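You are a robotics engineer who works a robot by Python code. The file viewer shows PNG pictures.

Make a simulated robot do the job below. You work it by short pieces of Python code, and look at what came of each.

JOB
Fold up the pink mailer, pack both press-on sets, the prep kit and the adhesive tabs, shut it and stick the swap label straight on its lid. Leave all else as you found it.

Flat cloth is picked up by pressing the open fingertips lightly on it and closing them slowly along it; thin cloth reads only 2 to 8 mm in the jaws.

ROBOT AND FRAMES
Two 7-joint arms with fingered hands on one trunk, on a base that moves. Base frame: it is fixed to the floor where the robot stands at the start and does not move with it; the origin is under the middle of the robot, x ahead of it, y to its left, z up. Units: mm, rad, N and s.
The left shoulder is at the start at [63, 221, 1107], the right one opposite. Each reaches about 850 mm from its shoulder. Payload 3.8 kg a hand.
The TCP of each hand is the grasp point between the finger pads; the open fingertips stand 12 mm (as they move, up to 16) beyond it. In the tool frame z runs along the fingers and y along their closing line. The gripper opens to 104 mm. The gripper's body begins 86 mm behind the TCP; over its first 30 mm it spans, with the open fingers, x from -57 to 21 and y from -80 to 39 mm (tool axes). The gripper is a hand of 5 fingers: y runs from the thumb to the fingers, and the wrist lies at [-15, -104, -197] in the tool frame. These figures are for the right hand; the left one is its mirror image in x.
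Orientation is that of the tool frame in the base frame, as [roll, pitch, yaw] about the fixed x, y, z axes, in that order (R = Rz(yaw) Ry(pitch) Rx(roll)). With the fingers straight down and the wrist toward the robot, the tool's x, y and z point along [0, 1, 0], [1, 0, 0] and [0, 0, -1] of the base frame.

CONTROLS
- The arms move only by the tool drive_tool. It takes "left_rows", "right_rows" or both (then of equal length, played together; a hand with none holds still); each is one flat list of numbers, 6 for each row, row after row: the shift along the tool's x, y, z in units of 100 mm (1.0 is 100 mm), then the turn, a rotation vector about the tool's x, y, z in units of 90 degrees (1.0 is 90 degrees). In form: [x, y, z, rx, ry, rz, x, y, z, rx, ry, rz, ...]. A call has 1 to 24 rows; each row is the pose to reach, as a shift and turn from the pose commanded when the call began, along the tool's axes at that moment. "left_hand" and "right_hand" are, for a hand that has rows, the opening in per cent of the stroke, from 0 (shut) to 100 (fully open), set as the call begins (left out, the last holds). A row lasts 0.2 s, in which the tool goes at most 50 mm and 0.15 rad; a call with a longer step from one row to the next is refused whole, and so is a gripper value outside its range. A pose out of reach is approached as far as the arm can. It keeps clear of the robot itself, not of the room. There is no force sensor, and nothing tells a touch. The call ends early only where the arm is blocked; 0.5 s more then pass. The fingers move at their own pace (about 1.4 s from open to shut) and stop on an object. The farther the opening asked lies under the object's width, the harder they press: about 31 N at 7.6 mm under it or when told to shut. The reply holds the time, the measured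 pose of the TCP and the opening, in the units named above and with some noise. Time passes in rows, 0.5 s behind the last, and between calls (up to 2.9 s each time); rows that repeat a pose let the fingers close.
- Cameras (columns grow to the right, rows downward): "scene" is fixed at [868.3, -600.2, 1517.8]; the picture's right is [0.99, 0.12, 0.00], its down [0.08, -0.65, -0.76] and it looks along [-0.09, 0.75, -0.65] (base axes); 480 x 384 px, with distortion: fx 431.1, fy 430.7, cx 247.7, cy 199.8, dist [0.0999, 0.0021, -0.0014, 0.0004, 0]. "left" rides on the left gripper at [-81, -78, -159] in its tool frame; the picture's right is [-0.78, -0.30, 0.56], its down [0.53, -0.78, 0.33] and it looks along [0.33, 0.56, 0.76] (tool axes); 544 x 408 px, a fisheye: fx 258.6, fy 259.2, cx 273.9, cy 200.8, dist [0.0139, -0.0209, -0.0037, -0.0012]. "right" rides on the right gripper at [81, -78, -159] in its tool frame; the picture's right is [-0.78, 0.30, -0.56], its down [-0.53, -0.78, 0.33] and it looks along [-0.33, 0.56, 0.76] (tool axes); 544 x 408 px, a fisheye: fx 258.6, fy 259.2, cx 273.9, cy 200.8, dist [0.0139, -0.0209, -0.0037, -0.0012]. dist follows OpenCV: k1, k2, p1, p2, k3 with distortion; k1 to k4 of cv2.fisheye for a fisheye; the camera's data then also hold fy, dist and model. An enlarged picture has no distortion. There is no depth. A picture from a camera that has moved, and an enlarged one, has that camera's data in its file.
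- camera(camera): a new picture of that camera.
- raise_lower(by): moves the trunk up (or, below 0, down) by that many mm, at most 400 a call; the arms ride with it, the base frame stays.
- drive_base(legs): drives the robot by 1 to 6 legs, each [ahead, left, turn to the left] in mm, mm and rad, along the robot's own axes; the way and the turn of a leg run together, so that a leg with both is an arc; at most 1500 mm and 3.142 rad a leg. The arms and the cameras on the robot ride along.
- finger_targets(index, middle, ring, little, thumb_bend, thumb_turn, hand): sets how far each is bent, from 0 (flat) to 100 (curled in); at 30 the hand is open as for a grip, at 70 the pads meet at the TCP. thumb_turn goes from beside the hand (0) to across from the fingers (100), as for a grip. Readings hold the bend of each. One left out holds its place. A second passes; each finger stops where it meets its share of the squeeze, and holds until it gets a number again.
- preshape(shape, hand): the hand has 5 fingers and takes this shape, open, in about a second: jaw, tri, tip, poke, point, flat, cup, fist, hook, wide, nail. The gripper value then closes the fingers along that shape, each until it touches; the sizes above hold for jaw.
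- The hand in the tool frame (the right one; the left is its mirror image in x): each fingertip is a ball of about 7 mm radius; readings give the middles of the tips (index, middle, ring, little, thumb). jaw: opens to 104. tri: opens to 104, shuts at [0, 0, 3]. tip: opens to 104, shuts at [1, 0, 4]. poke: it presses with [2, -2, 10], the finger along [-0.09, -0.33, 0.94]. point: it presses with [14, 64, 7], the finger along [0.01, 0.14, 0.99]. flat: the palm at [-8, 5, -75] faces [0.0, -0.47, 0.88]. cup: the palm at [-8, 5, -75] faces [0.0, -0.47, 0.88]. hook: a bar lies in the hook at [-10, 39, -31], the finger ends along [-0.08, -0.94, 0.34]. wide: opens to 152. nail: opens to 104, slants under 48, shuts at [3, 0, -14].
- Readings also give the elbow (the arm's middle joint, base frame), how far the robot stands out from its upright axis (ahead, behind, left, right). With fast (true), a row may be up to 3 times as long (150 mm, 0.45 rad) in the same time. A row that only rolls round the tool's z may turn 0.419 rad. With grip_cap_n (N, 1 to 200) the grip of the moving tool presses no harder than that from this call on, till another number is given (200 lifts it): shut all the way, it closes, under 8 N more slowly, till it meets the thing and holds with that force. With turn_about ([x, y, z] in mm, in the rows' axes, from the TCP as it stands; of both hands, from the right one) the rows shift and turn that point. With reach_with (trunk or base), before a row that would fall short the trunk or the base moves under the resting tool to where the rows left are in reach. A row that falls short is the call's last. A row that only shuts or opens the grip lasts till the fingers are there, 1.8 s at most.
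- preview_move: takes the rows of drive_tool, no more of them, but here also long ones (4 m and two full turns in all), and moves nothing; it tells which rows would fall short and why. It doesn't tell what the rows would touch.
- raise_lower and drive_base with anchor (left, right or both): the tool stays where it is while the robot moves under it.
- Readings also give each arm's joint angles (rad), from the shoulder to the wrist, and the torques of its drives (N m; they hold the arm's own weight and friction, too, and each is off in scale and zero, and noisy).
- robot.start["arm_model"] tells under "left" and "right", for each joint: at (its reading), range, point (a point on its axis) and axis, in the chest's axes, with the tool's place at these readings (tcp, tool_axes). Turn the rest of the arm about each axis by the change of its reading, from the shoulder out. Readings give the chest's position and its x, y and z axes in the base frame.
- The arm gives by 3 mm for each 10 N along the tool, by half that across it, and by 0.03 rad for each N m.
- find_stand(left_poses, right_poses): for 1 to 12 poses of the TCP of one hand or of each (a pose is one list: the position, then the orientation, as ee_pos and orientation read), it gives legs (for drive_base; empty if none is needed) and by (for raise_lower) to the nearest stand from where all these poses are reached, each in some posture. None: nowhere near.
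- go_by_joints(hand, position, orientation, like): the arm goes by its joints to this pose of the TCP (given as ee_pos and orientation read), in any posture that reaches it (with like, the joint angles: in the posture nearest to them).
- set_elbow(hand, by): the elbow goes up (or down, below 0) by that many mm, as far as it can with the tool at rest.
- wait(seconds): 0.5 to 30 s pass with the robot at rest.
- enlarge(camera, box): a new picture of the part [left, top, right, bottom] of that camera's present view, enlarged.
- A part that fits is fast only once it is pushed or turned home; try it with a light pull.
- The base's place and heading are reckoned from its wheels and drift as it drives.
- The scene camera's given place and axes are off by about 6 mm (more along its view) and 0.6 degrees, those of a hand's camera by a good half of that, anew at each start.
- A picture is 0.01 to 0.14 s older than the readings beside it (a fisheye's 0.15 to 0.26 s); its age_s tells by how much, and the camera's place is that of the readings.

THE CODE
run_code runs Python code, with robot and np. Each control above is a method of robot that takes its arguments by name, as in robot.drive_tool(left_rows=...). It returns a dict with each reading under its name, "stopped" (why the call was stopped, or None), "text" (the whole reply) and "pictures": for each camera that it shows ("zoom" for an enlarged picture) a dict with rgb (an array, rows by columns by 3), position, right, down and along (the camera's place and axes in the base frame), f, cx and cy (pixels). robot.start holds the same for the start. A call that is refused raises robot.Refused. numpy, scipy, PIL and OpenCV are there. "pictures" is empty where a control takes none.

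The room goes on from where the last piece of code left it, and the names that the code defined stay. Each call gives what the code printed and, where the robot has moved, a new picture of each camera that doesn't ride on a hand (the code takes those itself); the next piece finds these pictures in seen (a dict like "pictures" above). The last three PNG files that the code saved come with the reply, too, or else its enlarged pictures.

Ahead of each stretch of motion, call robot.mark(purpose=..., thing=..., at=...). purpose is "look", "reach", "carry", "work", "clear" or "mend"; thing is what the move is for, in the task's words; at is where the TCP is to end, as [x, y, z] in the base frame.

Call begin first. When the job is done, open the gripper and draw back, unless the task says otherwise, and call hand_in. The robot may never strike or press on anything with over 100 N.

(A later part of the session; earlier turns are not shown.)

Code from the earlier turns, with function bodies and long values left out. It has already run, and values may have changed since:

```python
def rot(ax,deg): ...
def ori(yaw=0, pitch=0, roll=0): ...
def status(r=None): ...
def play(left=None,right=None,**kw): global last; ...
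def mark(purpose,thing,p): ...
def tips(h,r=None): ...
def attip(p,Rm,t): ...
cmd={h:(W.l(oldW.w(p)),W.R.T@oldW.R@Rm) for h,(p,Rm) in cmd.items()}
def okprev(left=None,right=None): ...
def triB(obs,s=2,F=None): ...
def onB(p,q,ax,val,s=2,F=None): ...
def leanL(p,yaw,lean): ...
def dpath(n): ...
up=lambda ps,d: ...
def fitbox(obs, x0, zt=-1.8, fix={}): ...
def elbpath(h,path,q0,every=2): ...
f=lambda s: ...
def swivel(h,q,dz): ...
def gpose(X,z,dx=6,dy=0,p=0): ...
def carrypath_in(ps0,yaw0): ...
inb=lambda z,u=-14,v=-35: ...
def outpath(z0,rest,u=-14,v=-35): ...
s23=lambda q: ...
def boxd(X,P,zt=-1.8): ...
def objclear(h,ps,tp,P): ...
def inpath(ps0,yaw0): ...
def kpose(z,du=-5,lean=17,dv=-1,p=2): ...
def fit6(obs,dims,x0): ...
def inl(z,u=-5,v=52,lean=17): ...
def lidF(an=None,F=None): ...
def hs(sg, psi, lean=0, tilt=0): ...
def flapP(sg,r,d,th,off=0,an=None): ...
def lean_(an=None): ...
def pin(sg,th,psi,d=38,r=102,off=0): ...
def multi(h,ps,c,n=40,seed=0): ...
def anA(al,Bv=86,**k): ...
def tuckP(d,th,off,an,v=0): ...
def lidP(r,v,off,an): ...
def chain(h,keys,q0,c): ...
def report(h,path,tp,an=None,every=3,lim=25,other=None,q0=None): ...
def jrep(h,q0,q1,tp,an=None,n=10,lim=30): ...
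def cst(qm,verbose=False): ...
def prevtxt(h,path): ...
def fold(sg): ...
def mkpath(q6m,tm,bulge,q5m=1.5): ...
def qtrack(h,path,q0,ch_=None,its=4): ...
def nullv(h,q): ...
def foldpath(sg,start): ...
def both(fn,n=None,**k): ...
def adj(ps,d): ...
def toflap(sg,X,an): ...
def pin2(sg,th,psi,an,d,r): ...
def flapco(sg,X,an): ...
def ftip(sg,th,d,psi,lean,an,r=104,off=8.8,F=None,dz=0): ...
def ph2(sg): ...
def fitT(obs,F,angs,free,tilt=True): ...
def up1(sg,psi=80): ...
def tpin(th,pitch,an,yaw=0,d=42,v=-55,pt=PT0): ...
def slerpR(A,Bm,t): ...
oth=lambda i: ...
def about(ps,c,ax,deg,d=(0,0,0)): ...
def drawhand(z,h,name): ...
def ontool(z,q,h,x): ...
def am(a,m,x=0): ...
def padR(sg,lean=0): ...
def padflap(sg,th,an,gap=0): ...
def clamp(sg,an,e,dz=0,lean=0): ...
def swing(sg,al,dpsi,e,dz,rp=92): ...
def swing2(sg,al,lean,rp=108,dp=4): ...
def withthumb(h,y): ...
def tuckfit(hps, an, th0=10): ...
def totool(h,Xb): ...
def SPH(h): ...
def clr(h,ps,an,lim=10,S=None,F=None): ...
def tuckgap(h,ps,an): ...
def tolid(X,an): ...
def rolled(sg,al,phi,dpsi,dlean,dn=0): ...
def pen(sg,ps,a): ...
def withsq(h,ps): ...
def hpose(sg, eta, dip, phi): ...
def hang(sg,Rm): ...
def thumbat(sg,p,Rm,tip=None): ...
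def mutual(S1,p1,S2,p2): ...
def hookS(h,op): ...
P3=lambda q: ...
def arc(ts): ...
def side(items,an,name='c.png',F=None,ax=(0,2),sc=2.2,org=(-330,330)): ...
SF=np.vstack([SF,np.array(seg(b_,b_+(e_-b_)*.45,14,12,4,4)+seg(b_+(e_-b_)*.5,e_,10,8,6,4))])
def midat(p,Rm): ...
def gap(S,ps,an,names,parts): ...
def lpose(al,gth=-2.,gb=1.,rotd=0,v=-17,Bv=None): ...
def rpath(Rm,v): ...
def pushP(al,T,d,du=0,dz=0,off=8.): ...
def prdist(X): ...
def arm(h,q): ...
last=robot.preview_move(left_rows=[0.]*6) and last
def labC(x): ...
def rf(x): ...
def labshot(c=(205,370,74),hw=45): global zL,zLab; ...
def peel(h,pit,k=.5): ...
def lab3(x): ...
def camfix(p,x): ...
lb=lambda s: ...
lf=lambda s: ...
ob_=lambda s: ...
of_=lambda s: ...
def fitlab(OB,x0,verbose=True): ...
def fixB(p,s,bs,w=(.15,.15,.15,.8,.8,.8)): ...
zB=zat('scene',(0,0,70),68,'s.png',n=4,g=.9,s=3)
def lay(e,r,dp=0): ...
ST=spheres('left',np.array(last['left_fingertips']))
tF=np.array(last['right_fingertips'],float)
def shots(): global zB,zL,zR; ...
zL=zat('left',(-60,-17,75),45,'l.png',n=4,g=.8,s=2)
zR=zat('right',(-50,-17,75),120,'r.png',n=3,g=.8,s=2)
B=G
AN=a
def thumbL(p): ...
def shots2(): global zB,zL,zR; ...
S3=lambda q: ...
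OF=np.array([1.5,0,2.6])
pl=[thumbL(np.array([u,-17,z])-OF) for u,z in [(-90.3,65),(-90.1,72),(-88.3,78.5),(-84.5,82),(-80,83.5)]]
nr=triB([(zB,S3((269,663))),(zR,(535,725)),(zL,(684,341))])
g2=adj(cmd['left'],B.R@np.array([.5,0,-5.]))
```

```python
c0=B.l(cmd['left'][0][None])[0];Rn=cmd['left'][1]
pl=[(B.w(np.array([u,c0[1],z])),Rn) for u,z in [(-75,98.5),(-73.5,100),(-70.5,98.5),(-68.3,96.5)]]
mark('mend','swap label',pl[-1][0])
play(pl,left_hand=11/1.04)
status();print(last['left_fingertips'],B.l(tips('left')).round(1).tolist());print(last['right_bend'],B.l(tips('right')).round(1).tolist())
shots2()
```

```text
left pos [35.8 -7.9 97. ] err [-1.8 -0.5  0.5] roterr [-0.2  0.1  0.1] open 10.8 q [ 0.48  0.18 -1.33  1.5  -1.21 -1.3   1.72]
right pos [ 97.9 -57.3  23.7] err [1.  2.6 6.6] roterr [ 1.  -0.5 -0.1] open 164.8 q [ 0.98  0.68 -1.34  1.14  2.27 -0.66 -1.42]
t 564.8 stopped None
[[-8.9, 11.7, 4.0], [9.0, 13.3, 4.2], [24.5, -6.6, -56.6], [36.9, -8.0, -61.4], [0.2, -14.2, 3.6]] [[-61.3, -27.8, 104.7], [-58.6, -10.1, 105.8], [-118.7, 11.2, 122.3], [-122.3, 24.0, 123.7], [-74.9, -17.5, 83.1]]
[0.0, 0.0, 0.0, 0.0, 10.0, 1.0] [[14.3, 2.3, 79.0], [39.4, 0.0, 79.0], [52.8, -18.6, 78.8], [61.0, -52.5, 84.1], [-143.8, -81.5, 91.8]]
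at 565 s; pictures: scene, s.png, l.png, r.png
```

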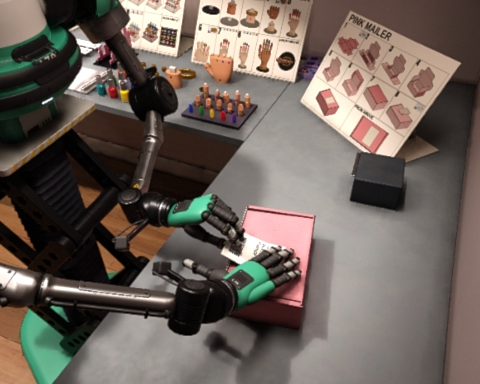

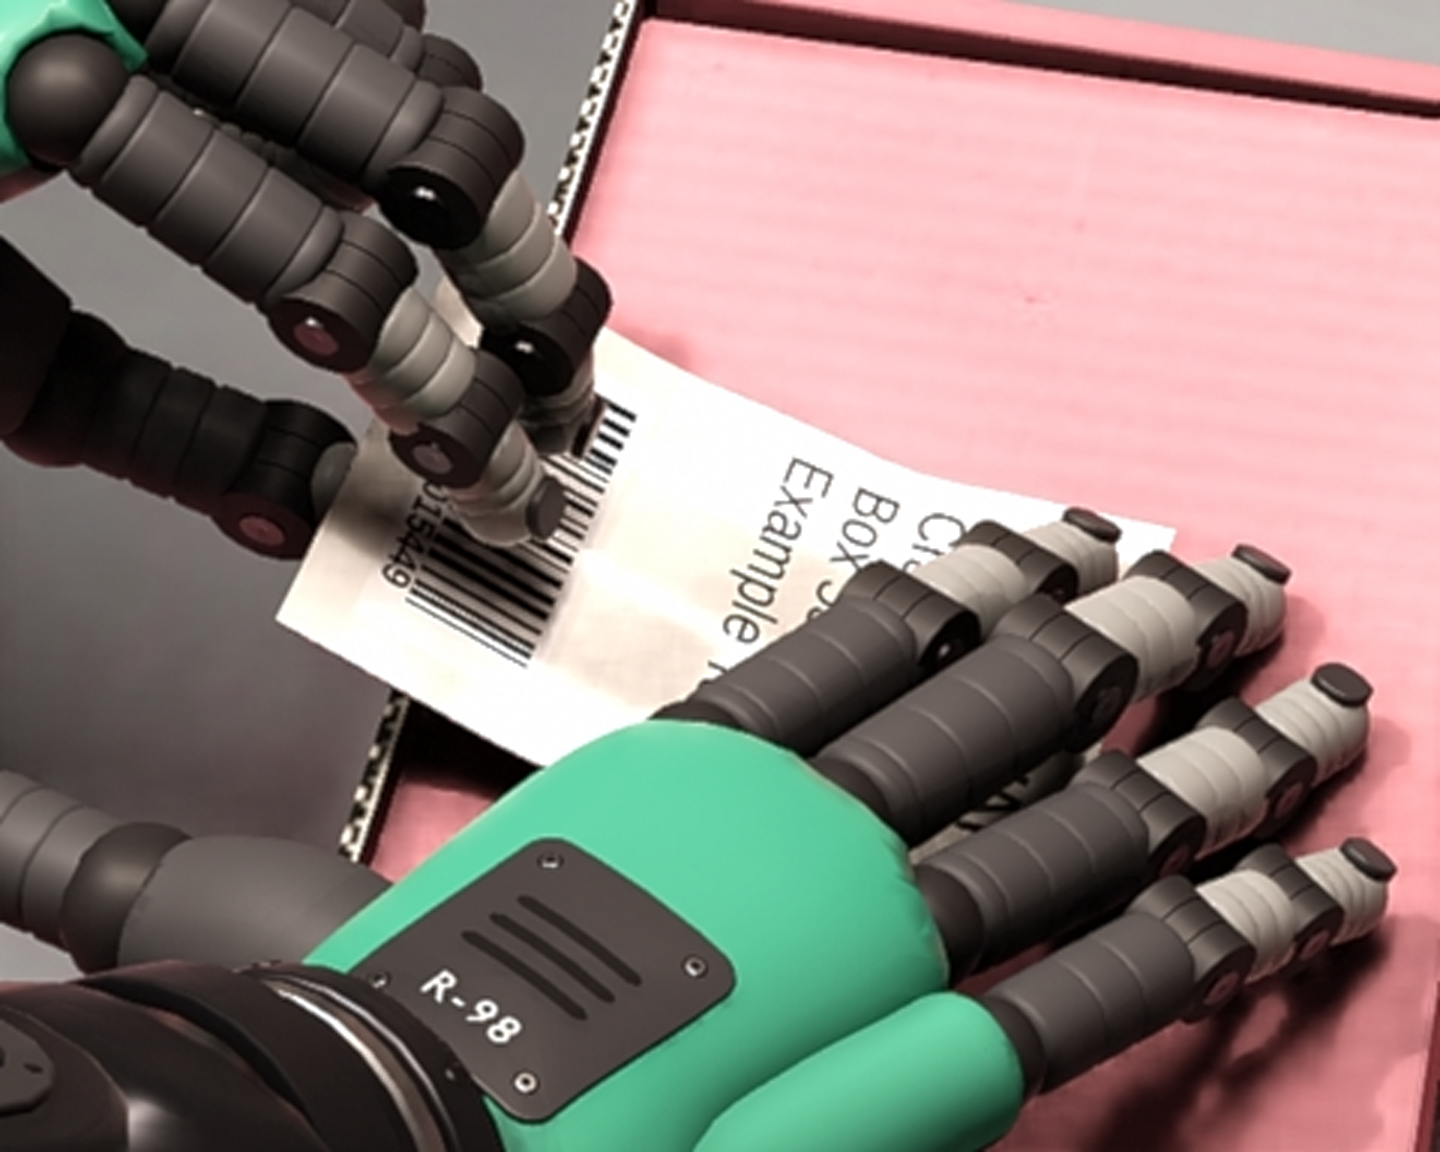

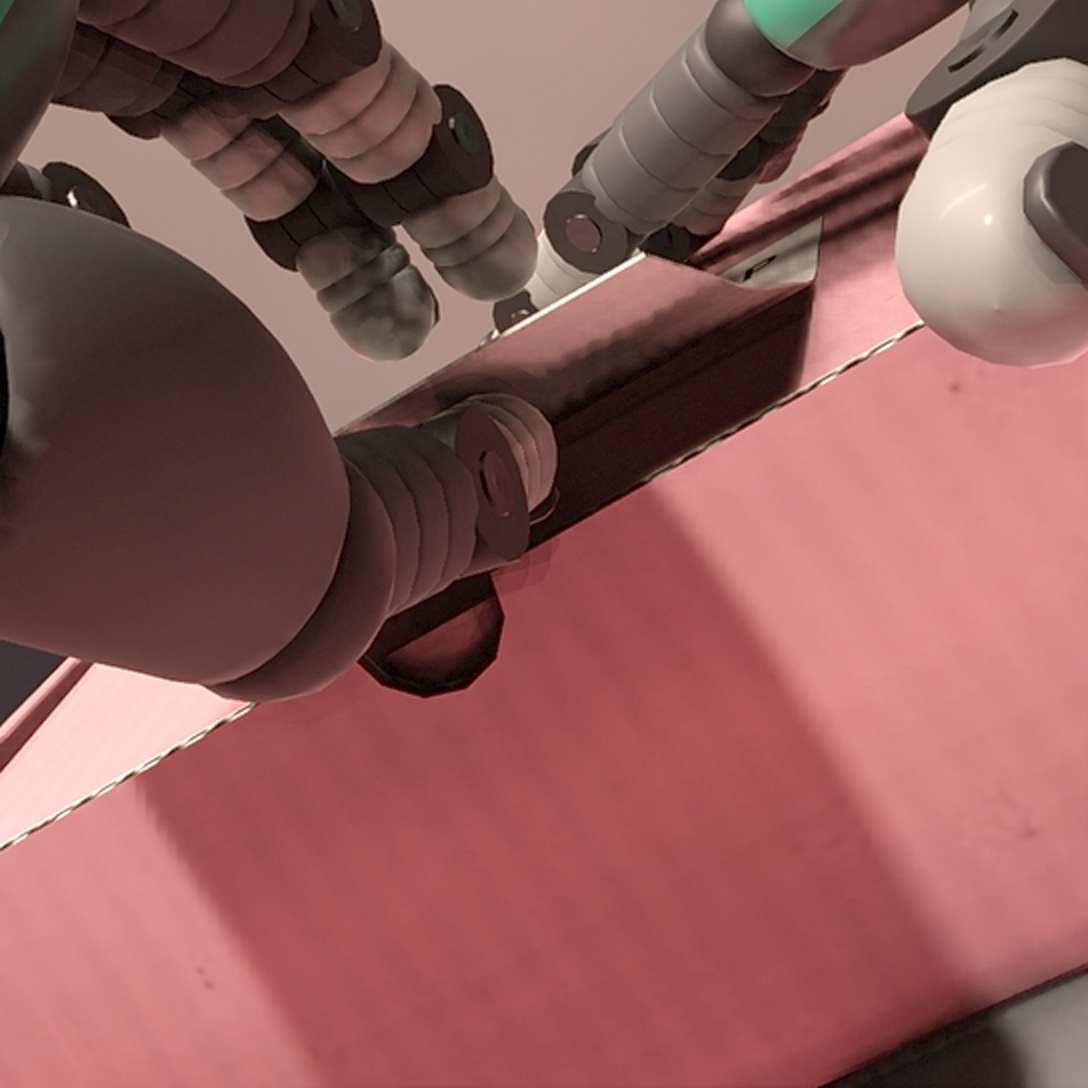

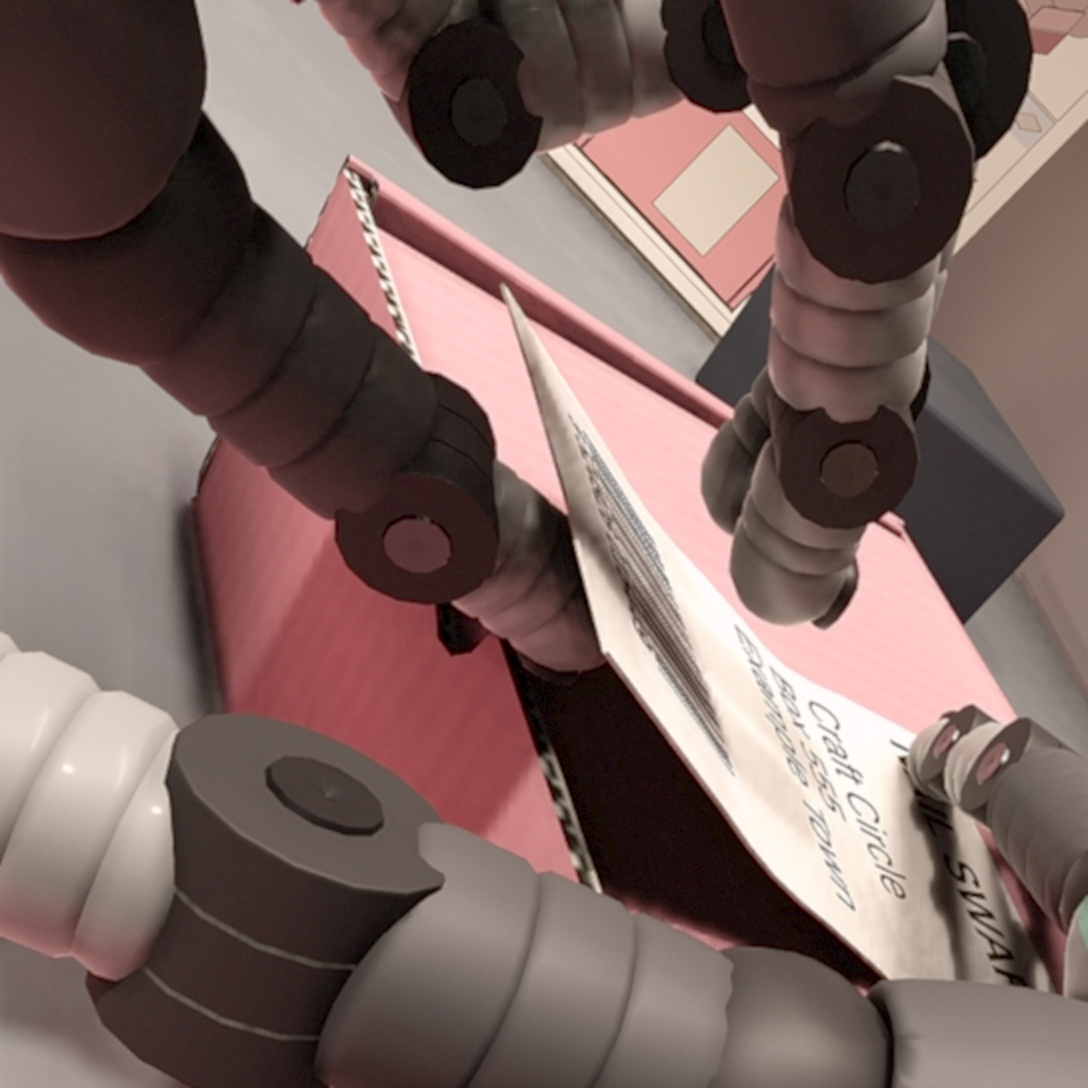

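```python
g2=adj(cmd['left'],B.R@np.array([-4.5,0,2.]))
mark('mend','swap label',g2[0])
play([g2]*4,left_hand=0,grip_cap_n=10)
status();print(last['left_fingertips'],B.l(tips('left')).round(1).tolist())
shots2()
```

```text
left pos [32.4 -9.1 98.6] err [-0.8 -1.   0.1] roterr [-0.1  0.1  0.1] open 0.2 q [ 0.48  0.18 -1.33  1.51 -1.22 -1.3   1.71]
right pos [ 97.8 -57.3  23.4] err [0.9 2.6 6.3] roterr [ 0.9 -0.7 -0.1] open 165.4 q [ 0.98  0.68 -1.34  1.14  2.27 -0.66 -1.43]
t 566.1 stopped None
[[-7.9, 4.8, 3.3], [8.6, 5.5, 4.0], [25.1, -7.4, -59.4], [35.9, -8.7, -66.0], [-1.5, -5.1, 2.6]] [[-69.1, -27.1, 100.8], [-66.6, -10.8, 101.0], [-125.0, 11.3, 124.8], [-130.2, 22.7, 127.3], [-74.5, -20.2, 92.9]]
at 566 s; pictures: scene, s.png, l.png, r.png
```

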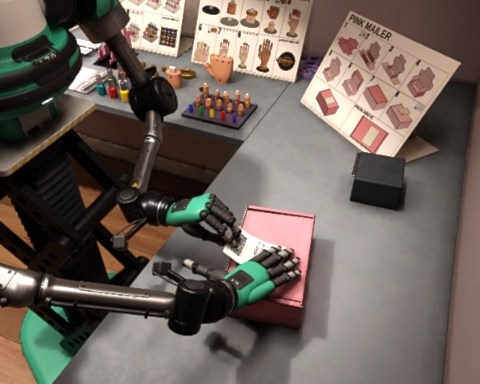

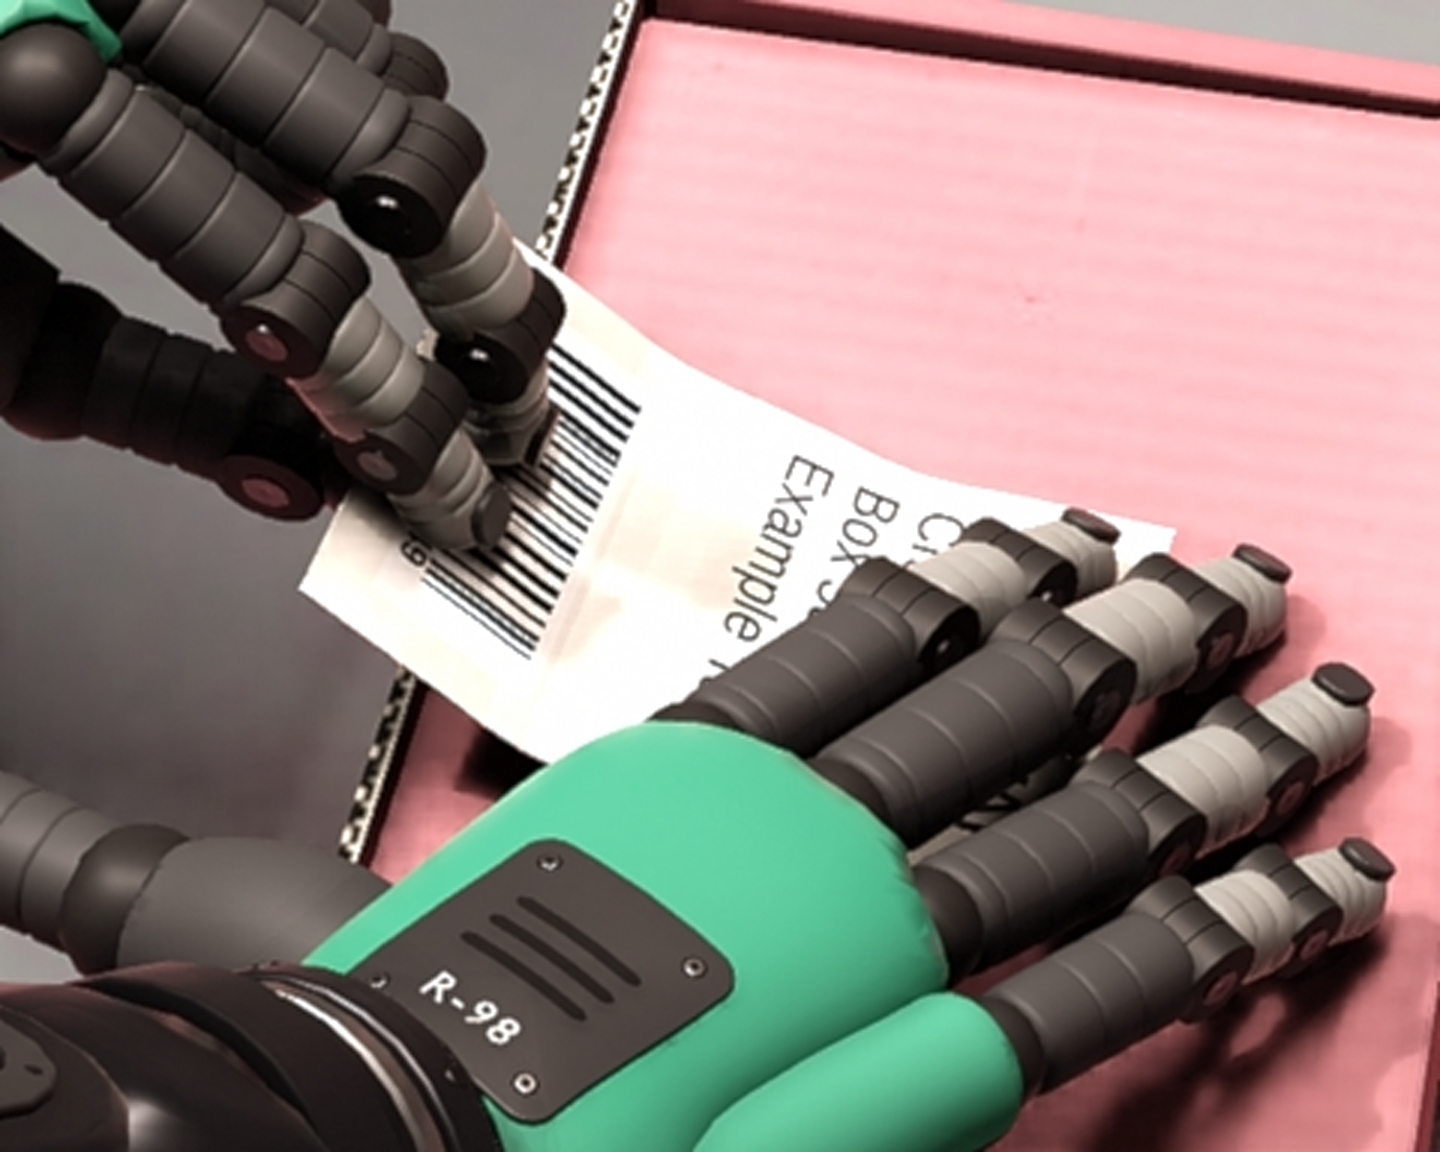

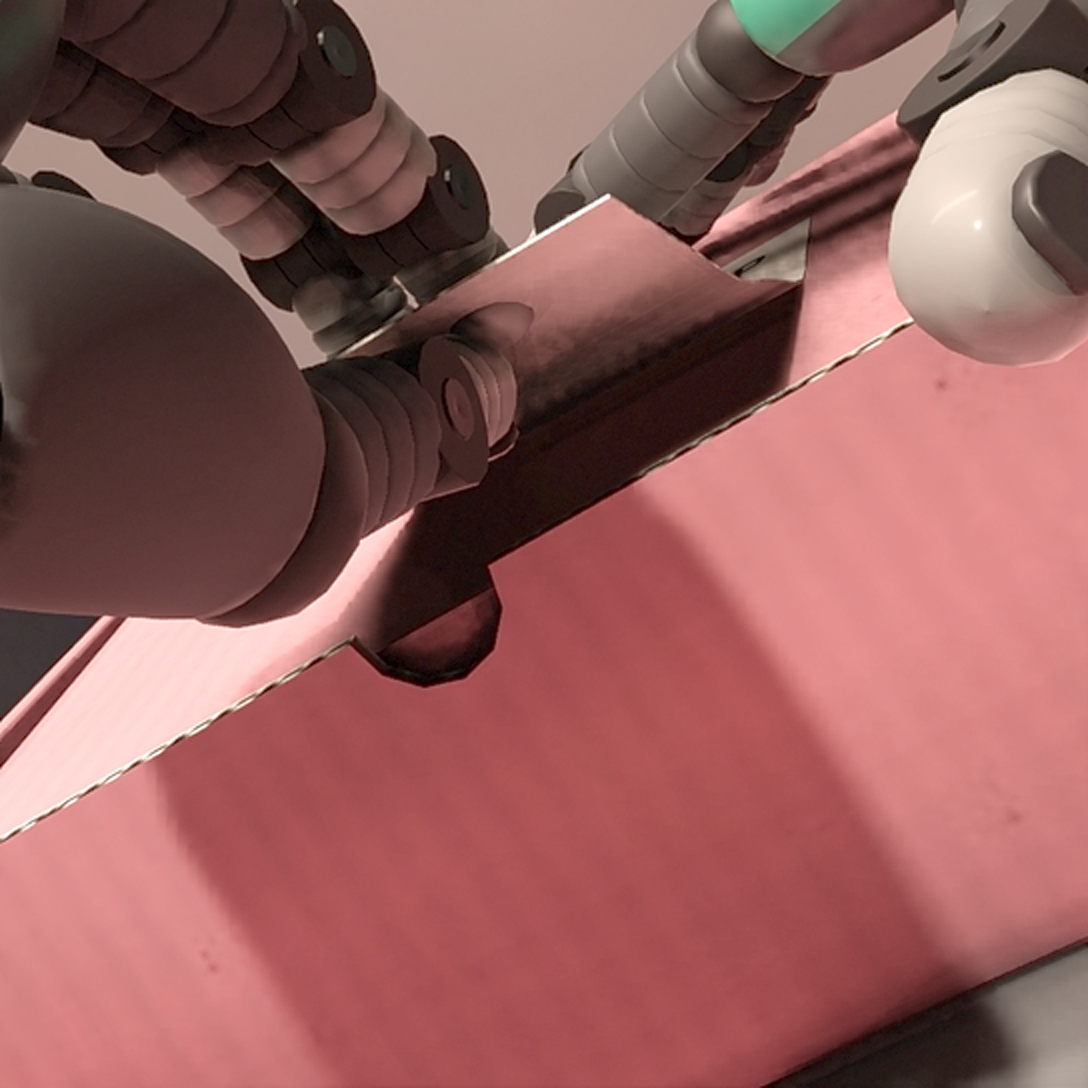

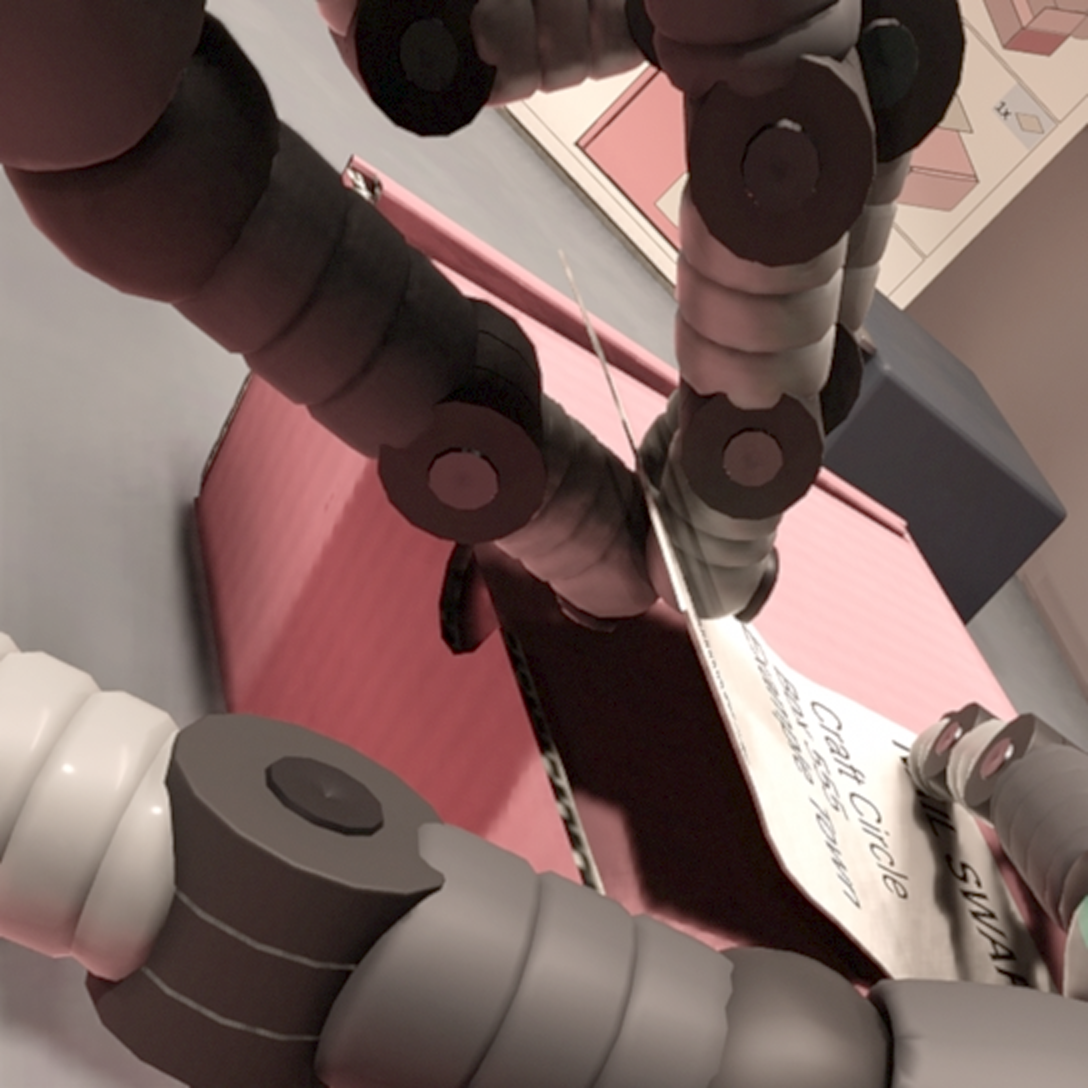

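```python
RW=B.R.T@cmd['right'][1];tc=B.l((cmd['right'][0]+cmd['right'][1]@tF[1])[None])[0];print(tc)
pr=[midat([tc[0],tc[1],80],RW),midat([tc[0],tc[1]-6,91],RW),midat([36,-38,95],RW),midat([34,-70,94],RW),midat([33,-84,88],RW),midat([33,-86,80],RW),midat([33,-86,75],RW)]
Rn=cmd['left'][1];P0=B.l((cmd['left'][0]+Rn@[0,0,3.5])[None])[0];print(P0)
dl=rot('z',-5.5)@[1,0,0.]
def pk(du,z,dp): return attip(B.w(np.r_[(P0+dl*du)[:2],z]),B.R@rot('z',-5.5)@rot('y',dp)@rot('z',5.5)@B.R.T@Rn,[0,0,3.5])
pl=[cmd['left']]*4+[pk(5,106,2),pk(11,114,5),pk(17,121,8),pk(23,127,10),pk(26,132,11)]
pr+=[pr[-1]]*2
print([round(mutual(SF,a,ST,b)) for a,b in zip(pr,pl)],clr('right',pr[-1],AN,8,SF))
mark('mend','swap label',pl[-1][0])
if okprev(pl,pr): play(pl,pr)
status();print(last['left_fingertips'],B.l(tips('left')).round(1).tolist());print(B.l(tips('right')).round(1).tolist())
shots()
```

```text
[38.95989164 -1.99203934 69.        ]
[-69.87816677 -18.17889483  96.59376338]
[41, 45, 57, 71, 75, 75, 75, 74, 75] lid/rin:-6 sR/rin:-5 lid/mid:-5 iR/rin:-4 dR/rin:-4 oR/rin:-2 lid/ind:1 sR/mid:2 iR/mid:2 eBR/rin:3 dR/mid:4 oR/mid:5 sR/ind:6 iR/ind:7
left pos [ 59.5  -8.9 133. ] err [-0.1 -2.4 -1.4] roterr [-0.1  0.2 -0.1] open 0.2 q [ 0.51  0.18 -1.18  1.66 -0.91 -1.25  1.42]
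right pos [ 103.8 -143.3   27.5] err [-0.1  0.5  4.4] roterr [ 0.4 -0.3  0.2] open 164.8 q [ 0.96  0.76 -1.26  1.02  2.34 -0.85 -1.57]
t 568.4 stopped None
[[-7.9, 4.8, 3.3], [7.5, 6.6, 3.8], [24.7, -4.5, -65.4], [36.7, -6.3, -69.6], [-0.2, -4.9, 3.0]] [[-42.1, -31.2, 134.2], [-39.0, -16.0, 135.1], [-94.4, 6.8, 175.3], [-97.4, 19.2, 176.9], [-48.3, -22.8, 127.4]]
[[6.5, -83.6, 82.2], [31.8, -84.9, 81.8], [45.4, -104.1, 80.6], [53.8, -137.3, 87.3], [-150.8, -167.4, 96.2]]
at 568 s; pictures: scene, s.png, l.png, r.png
```

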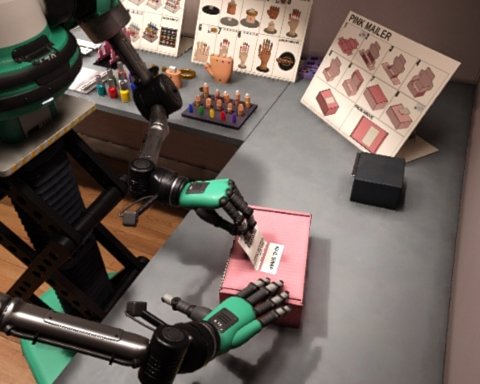

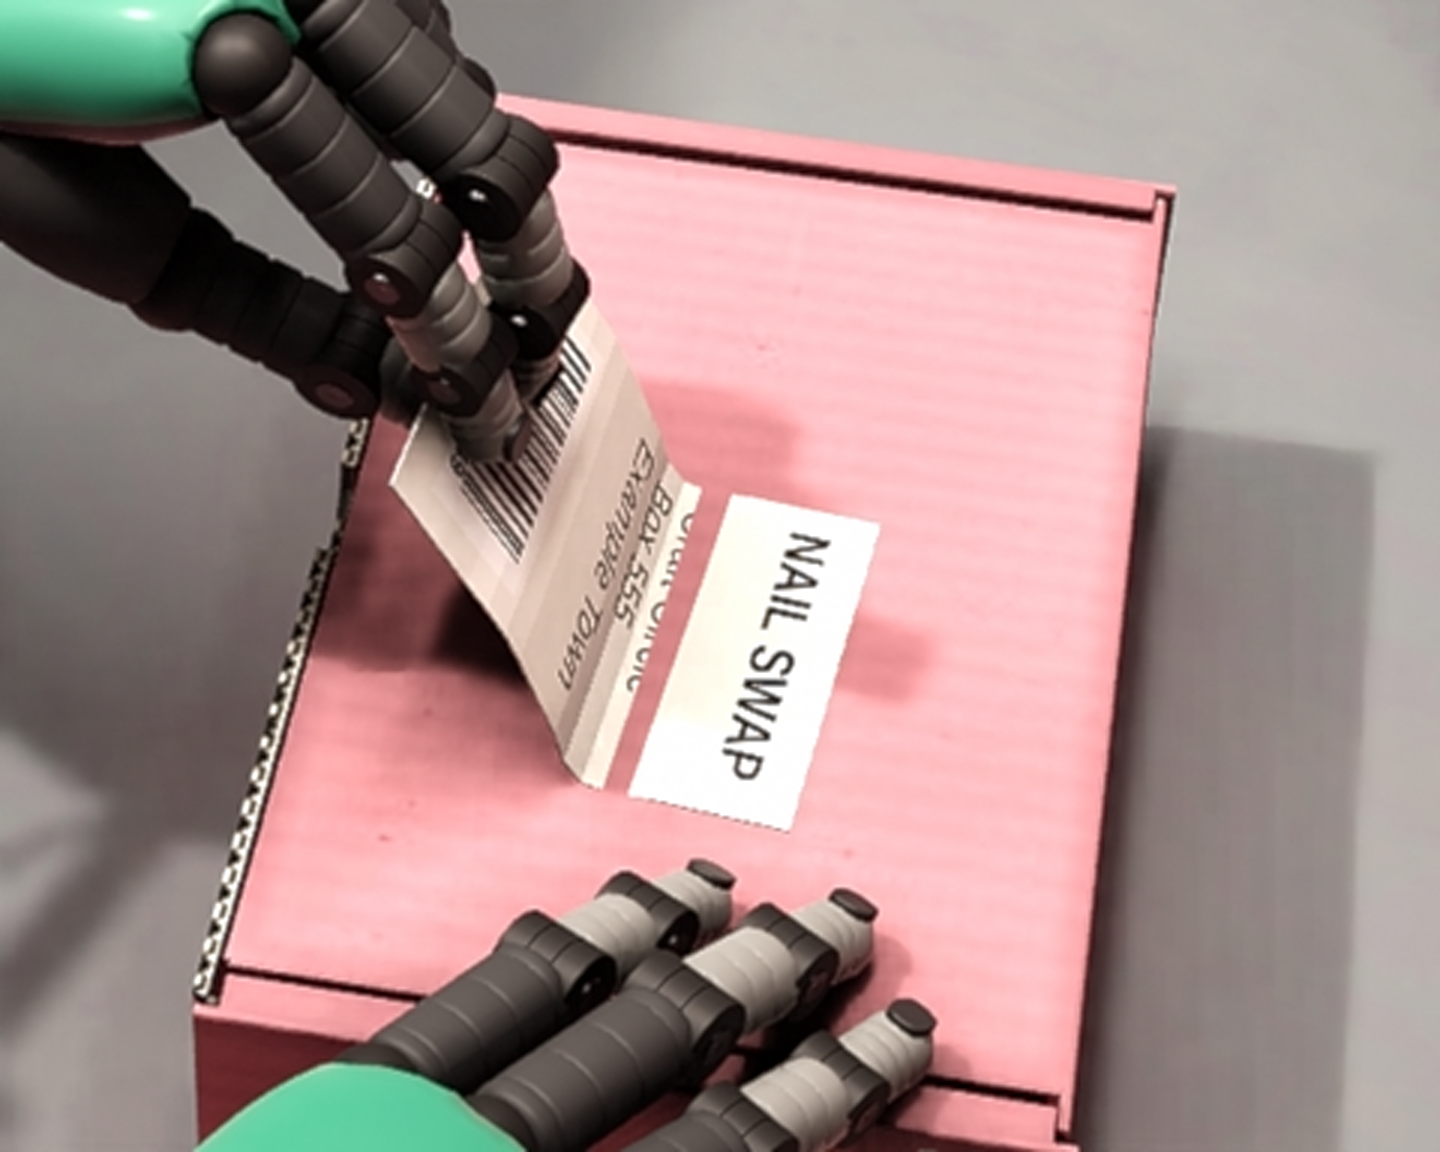

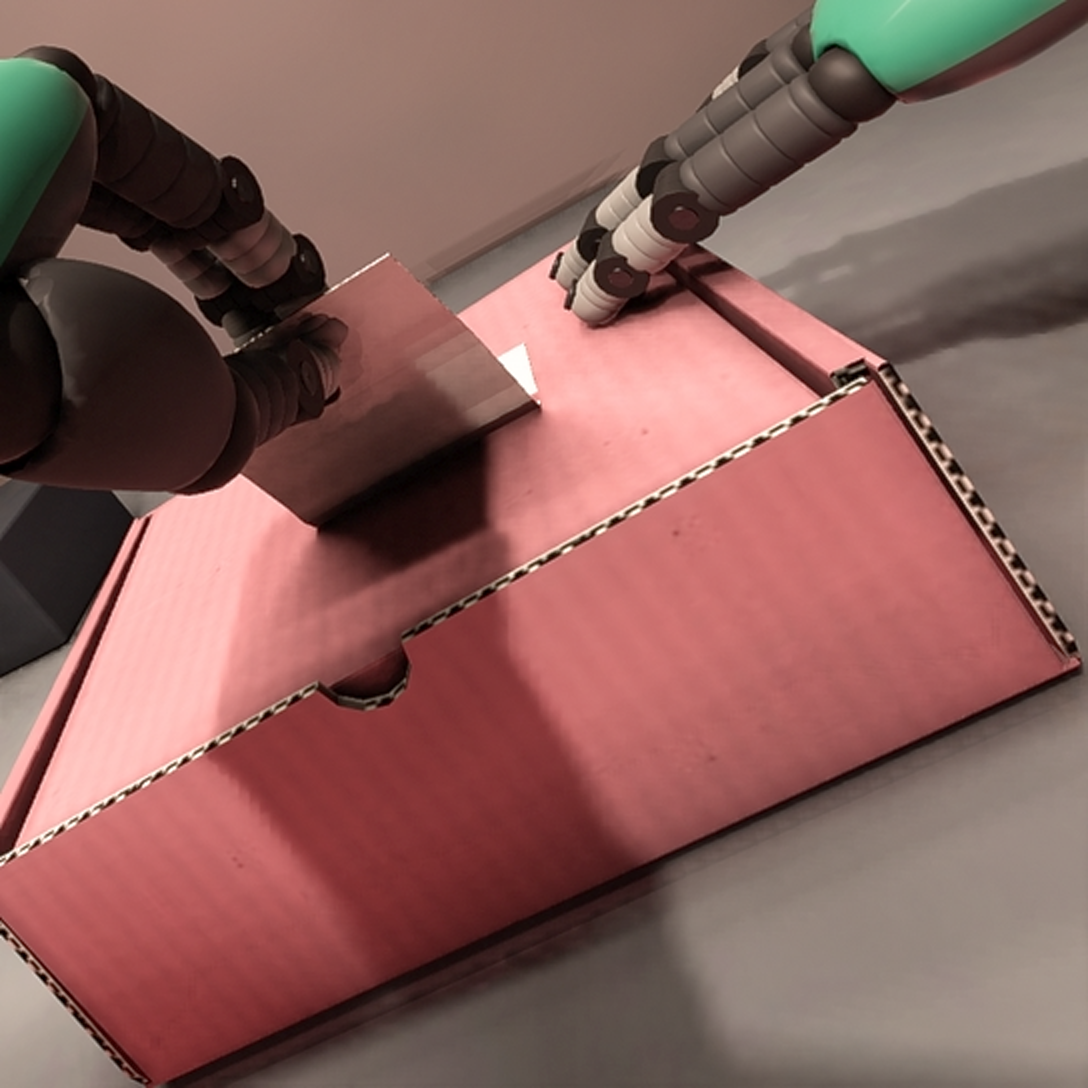

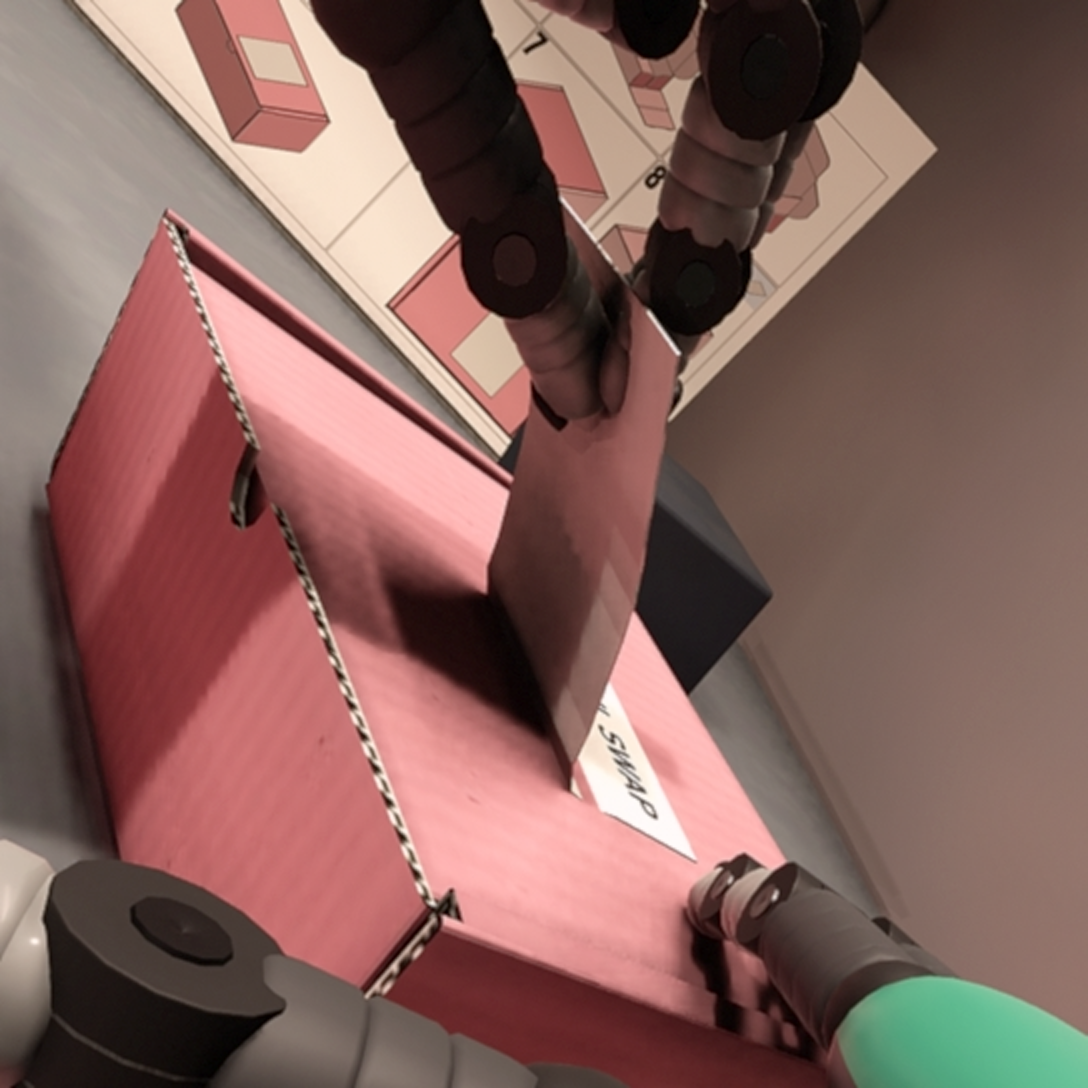

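```python
def pk2(u,v,z,pit): return attip(B.w(np.array([u,v,z])),B.R@ori(-5.5,pit,0),[0,0,3.5])
print(B.l((cmd['left'][0]+cmd['left'][1]@[0,0,3.5])[None]))
pl=[pk2(-38,-21,129,43),pk2(-27,-22,132.5,38),pk2(-16,-23,134,33)]
w=[[33,-86,86],[20,-87,95],[-12,-87,96],[-35,-78,95],[-38,-50,94],[-38,-27,91],[-38,-24,82],[-38,-24,74],[-38,-24,68]]
pr=[cmd['right']]*1+[midat(p,RW) for p in w];pl2=pl+[pl[-1]]*(len(pr)-3)
print([round(mutual(SF,a,ST,b)) for a,b in zip(pr,pl2)],[round(mutual(SF,pr[-1],ST,pk2(-12,-23,z,33))) for z in (140,160,180)])
print(clr('right',pr[-1],AN,10,SF),B.l(tF@pr[-1][1].T+pr[-1][0]).round().tolist())
print(qtrack('left',pl,last['left_joint angles'])[-1].round(2),qtrack('right',pr,last['right_joint angles'])[-1].round(2),okprev(pl2,pr))
side([(ST,pl[-1],'blue'),(SF,pr[-1],'green')],AN,'c.png',ax=(0,1),org=(-330,100))
side([(ST,pl[-1],'blue'),(SF,pr[-1],'green')],AN,'d.png',ax=(1,2),org=(-330,340))
```

```text
[[-43.99786561 -20.6708844  132.        ]]
[70, 59, 48, 52, 48, 30, 25, 32, 40, 45] [51, 70, 88]
lid/rin:-8 lid/mid:-8 lid/lit:-5 lid/ind:-3 F/ind:2 T/ind:2 sR/rin:7 iR/rin:7 sR/lit:8 iR/lit:9 oR/lit:9 oR/rin:10 T/mid:10 [[-64.0, -23.0, 70.0], [-38.0, -24.0, 68.0], [-24.0, -43.0, 69.0], [-17.0, -76.0, 75.0], [-221.0, -105.0, 86.0]]
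[ 0.58  0.12 -1.05  1.64 -0.58 -1.26  1.2 ] [ 0.87  0.94 -1.35  1.49  2.24 -0.56 -1.39] True
at 568 s; pictures: scene, c.png, d.png
```

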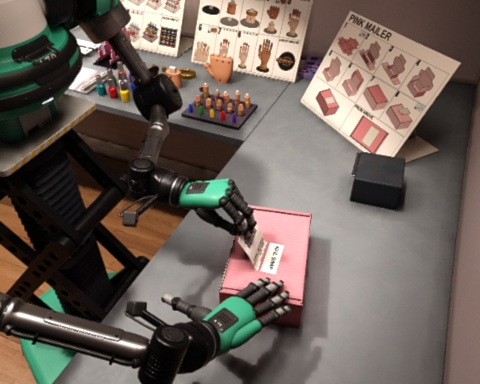

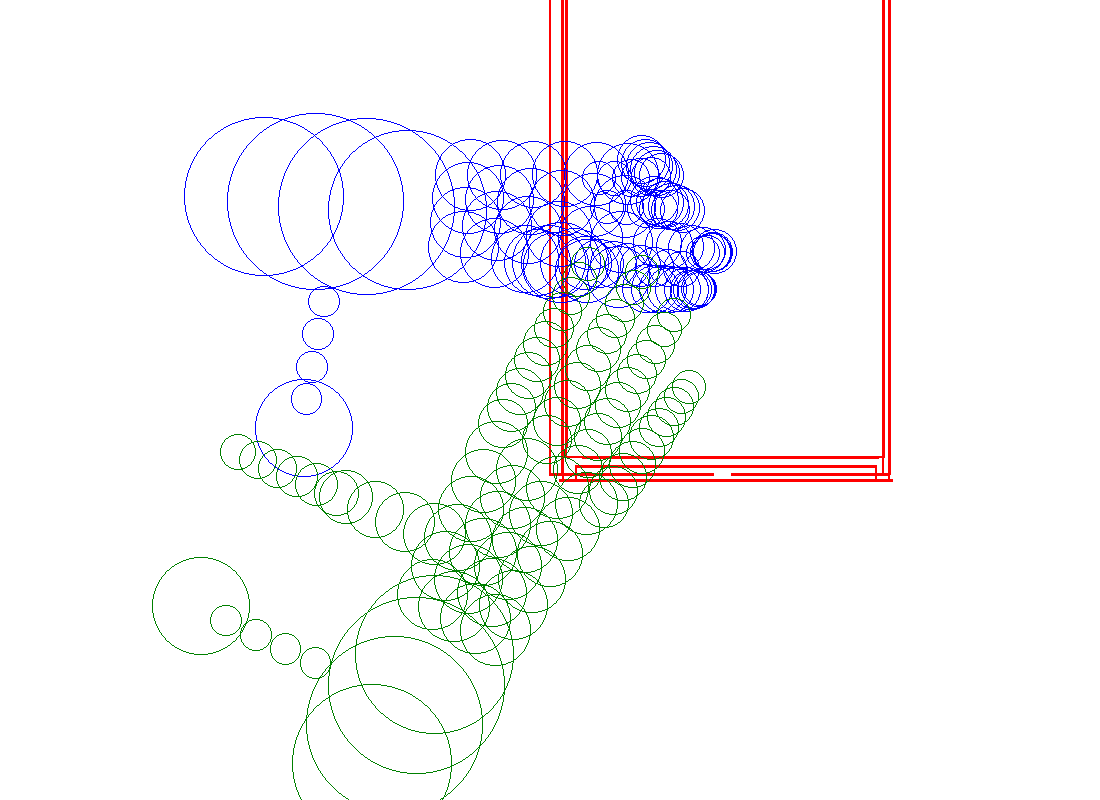

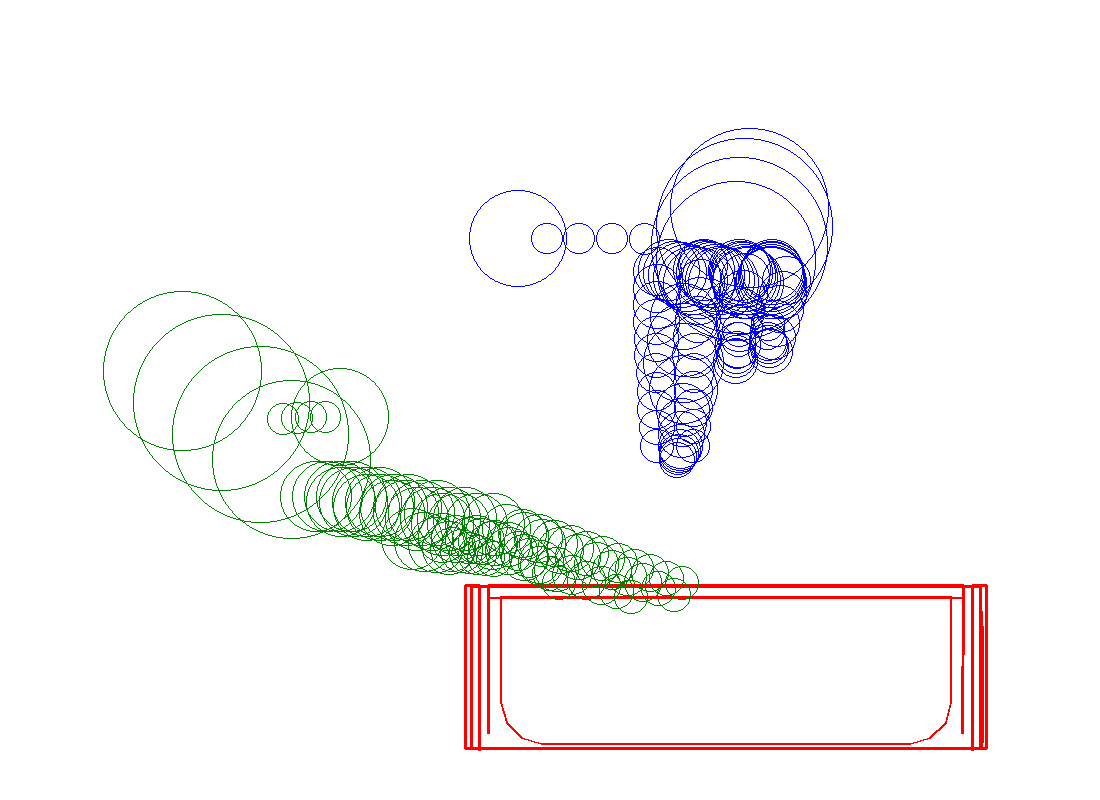

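```python
mark('mend','swap label',pr[-1][0])
if okprev(pl2,pr): play(pl2,pr)
status();print(last['left_fingertips'],B.l(tips('left')).round(1).tolist());print(B.l(tips('right')).round(1).tolist())
shots()
```

```text
left pos [ 88.5  -5.3 136.2] err [ 0.3 -0.8 -0.7] roterr [ 0.2  0.1 -0.1] open 0.2 q [ 0.59  0.13 -1.06  1.63 -0.58 -1.25  1.21]
right pos [ 23.5 -93.2  21.7] err [-0.8  0.2  5.6] roterr [ 0.7 -0.6 -0.1] open 164.8 q [ 0.86  0.95 -1.32  1.49  2.24 -0.56 -1.4 ]
t 570.8 stopped None
[[-7.9, 4.8, 3.3], [7.5, 6.6, 3.8], [24.7, -4.5, -65.4], [36.7, -6.3, -69.6], [-0.2, -4.9, 3.0]] [[-12.7, -32.1, 136.0], [-9.5, -16.9, 136.6], [-54.5, 4.6, 188.7], [-57.1, 16.9, 191.3], [-20.2, -23.6, 131.0]]
[[-65.1, -22.2, 76.9], [-39.4, -24.5, 76.7], [-25.1, -43.2, 76.2], [-18.2, -76.2, 82.1], [-223.0, -105.2, 89.6]]
at 571 s; pictures: scene, s.png, l.png, r.png
```

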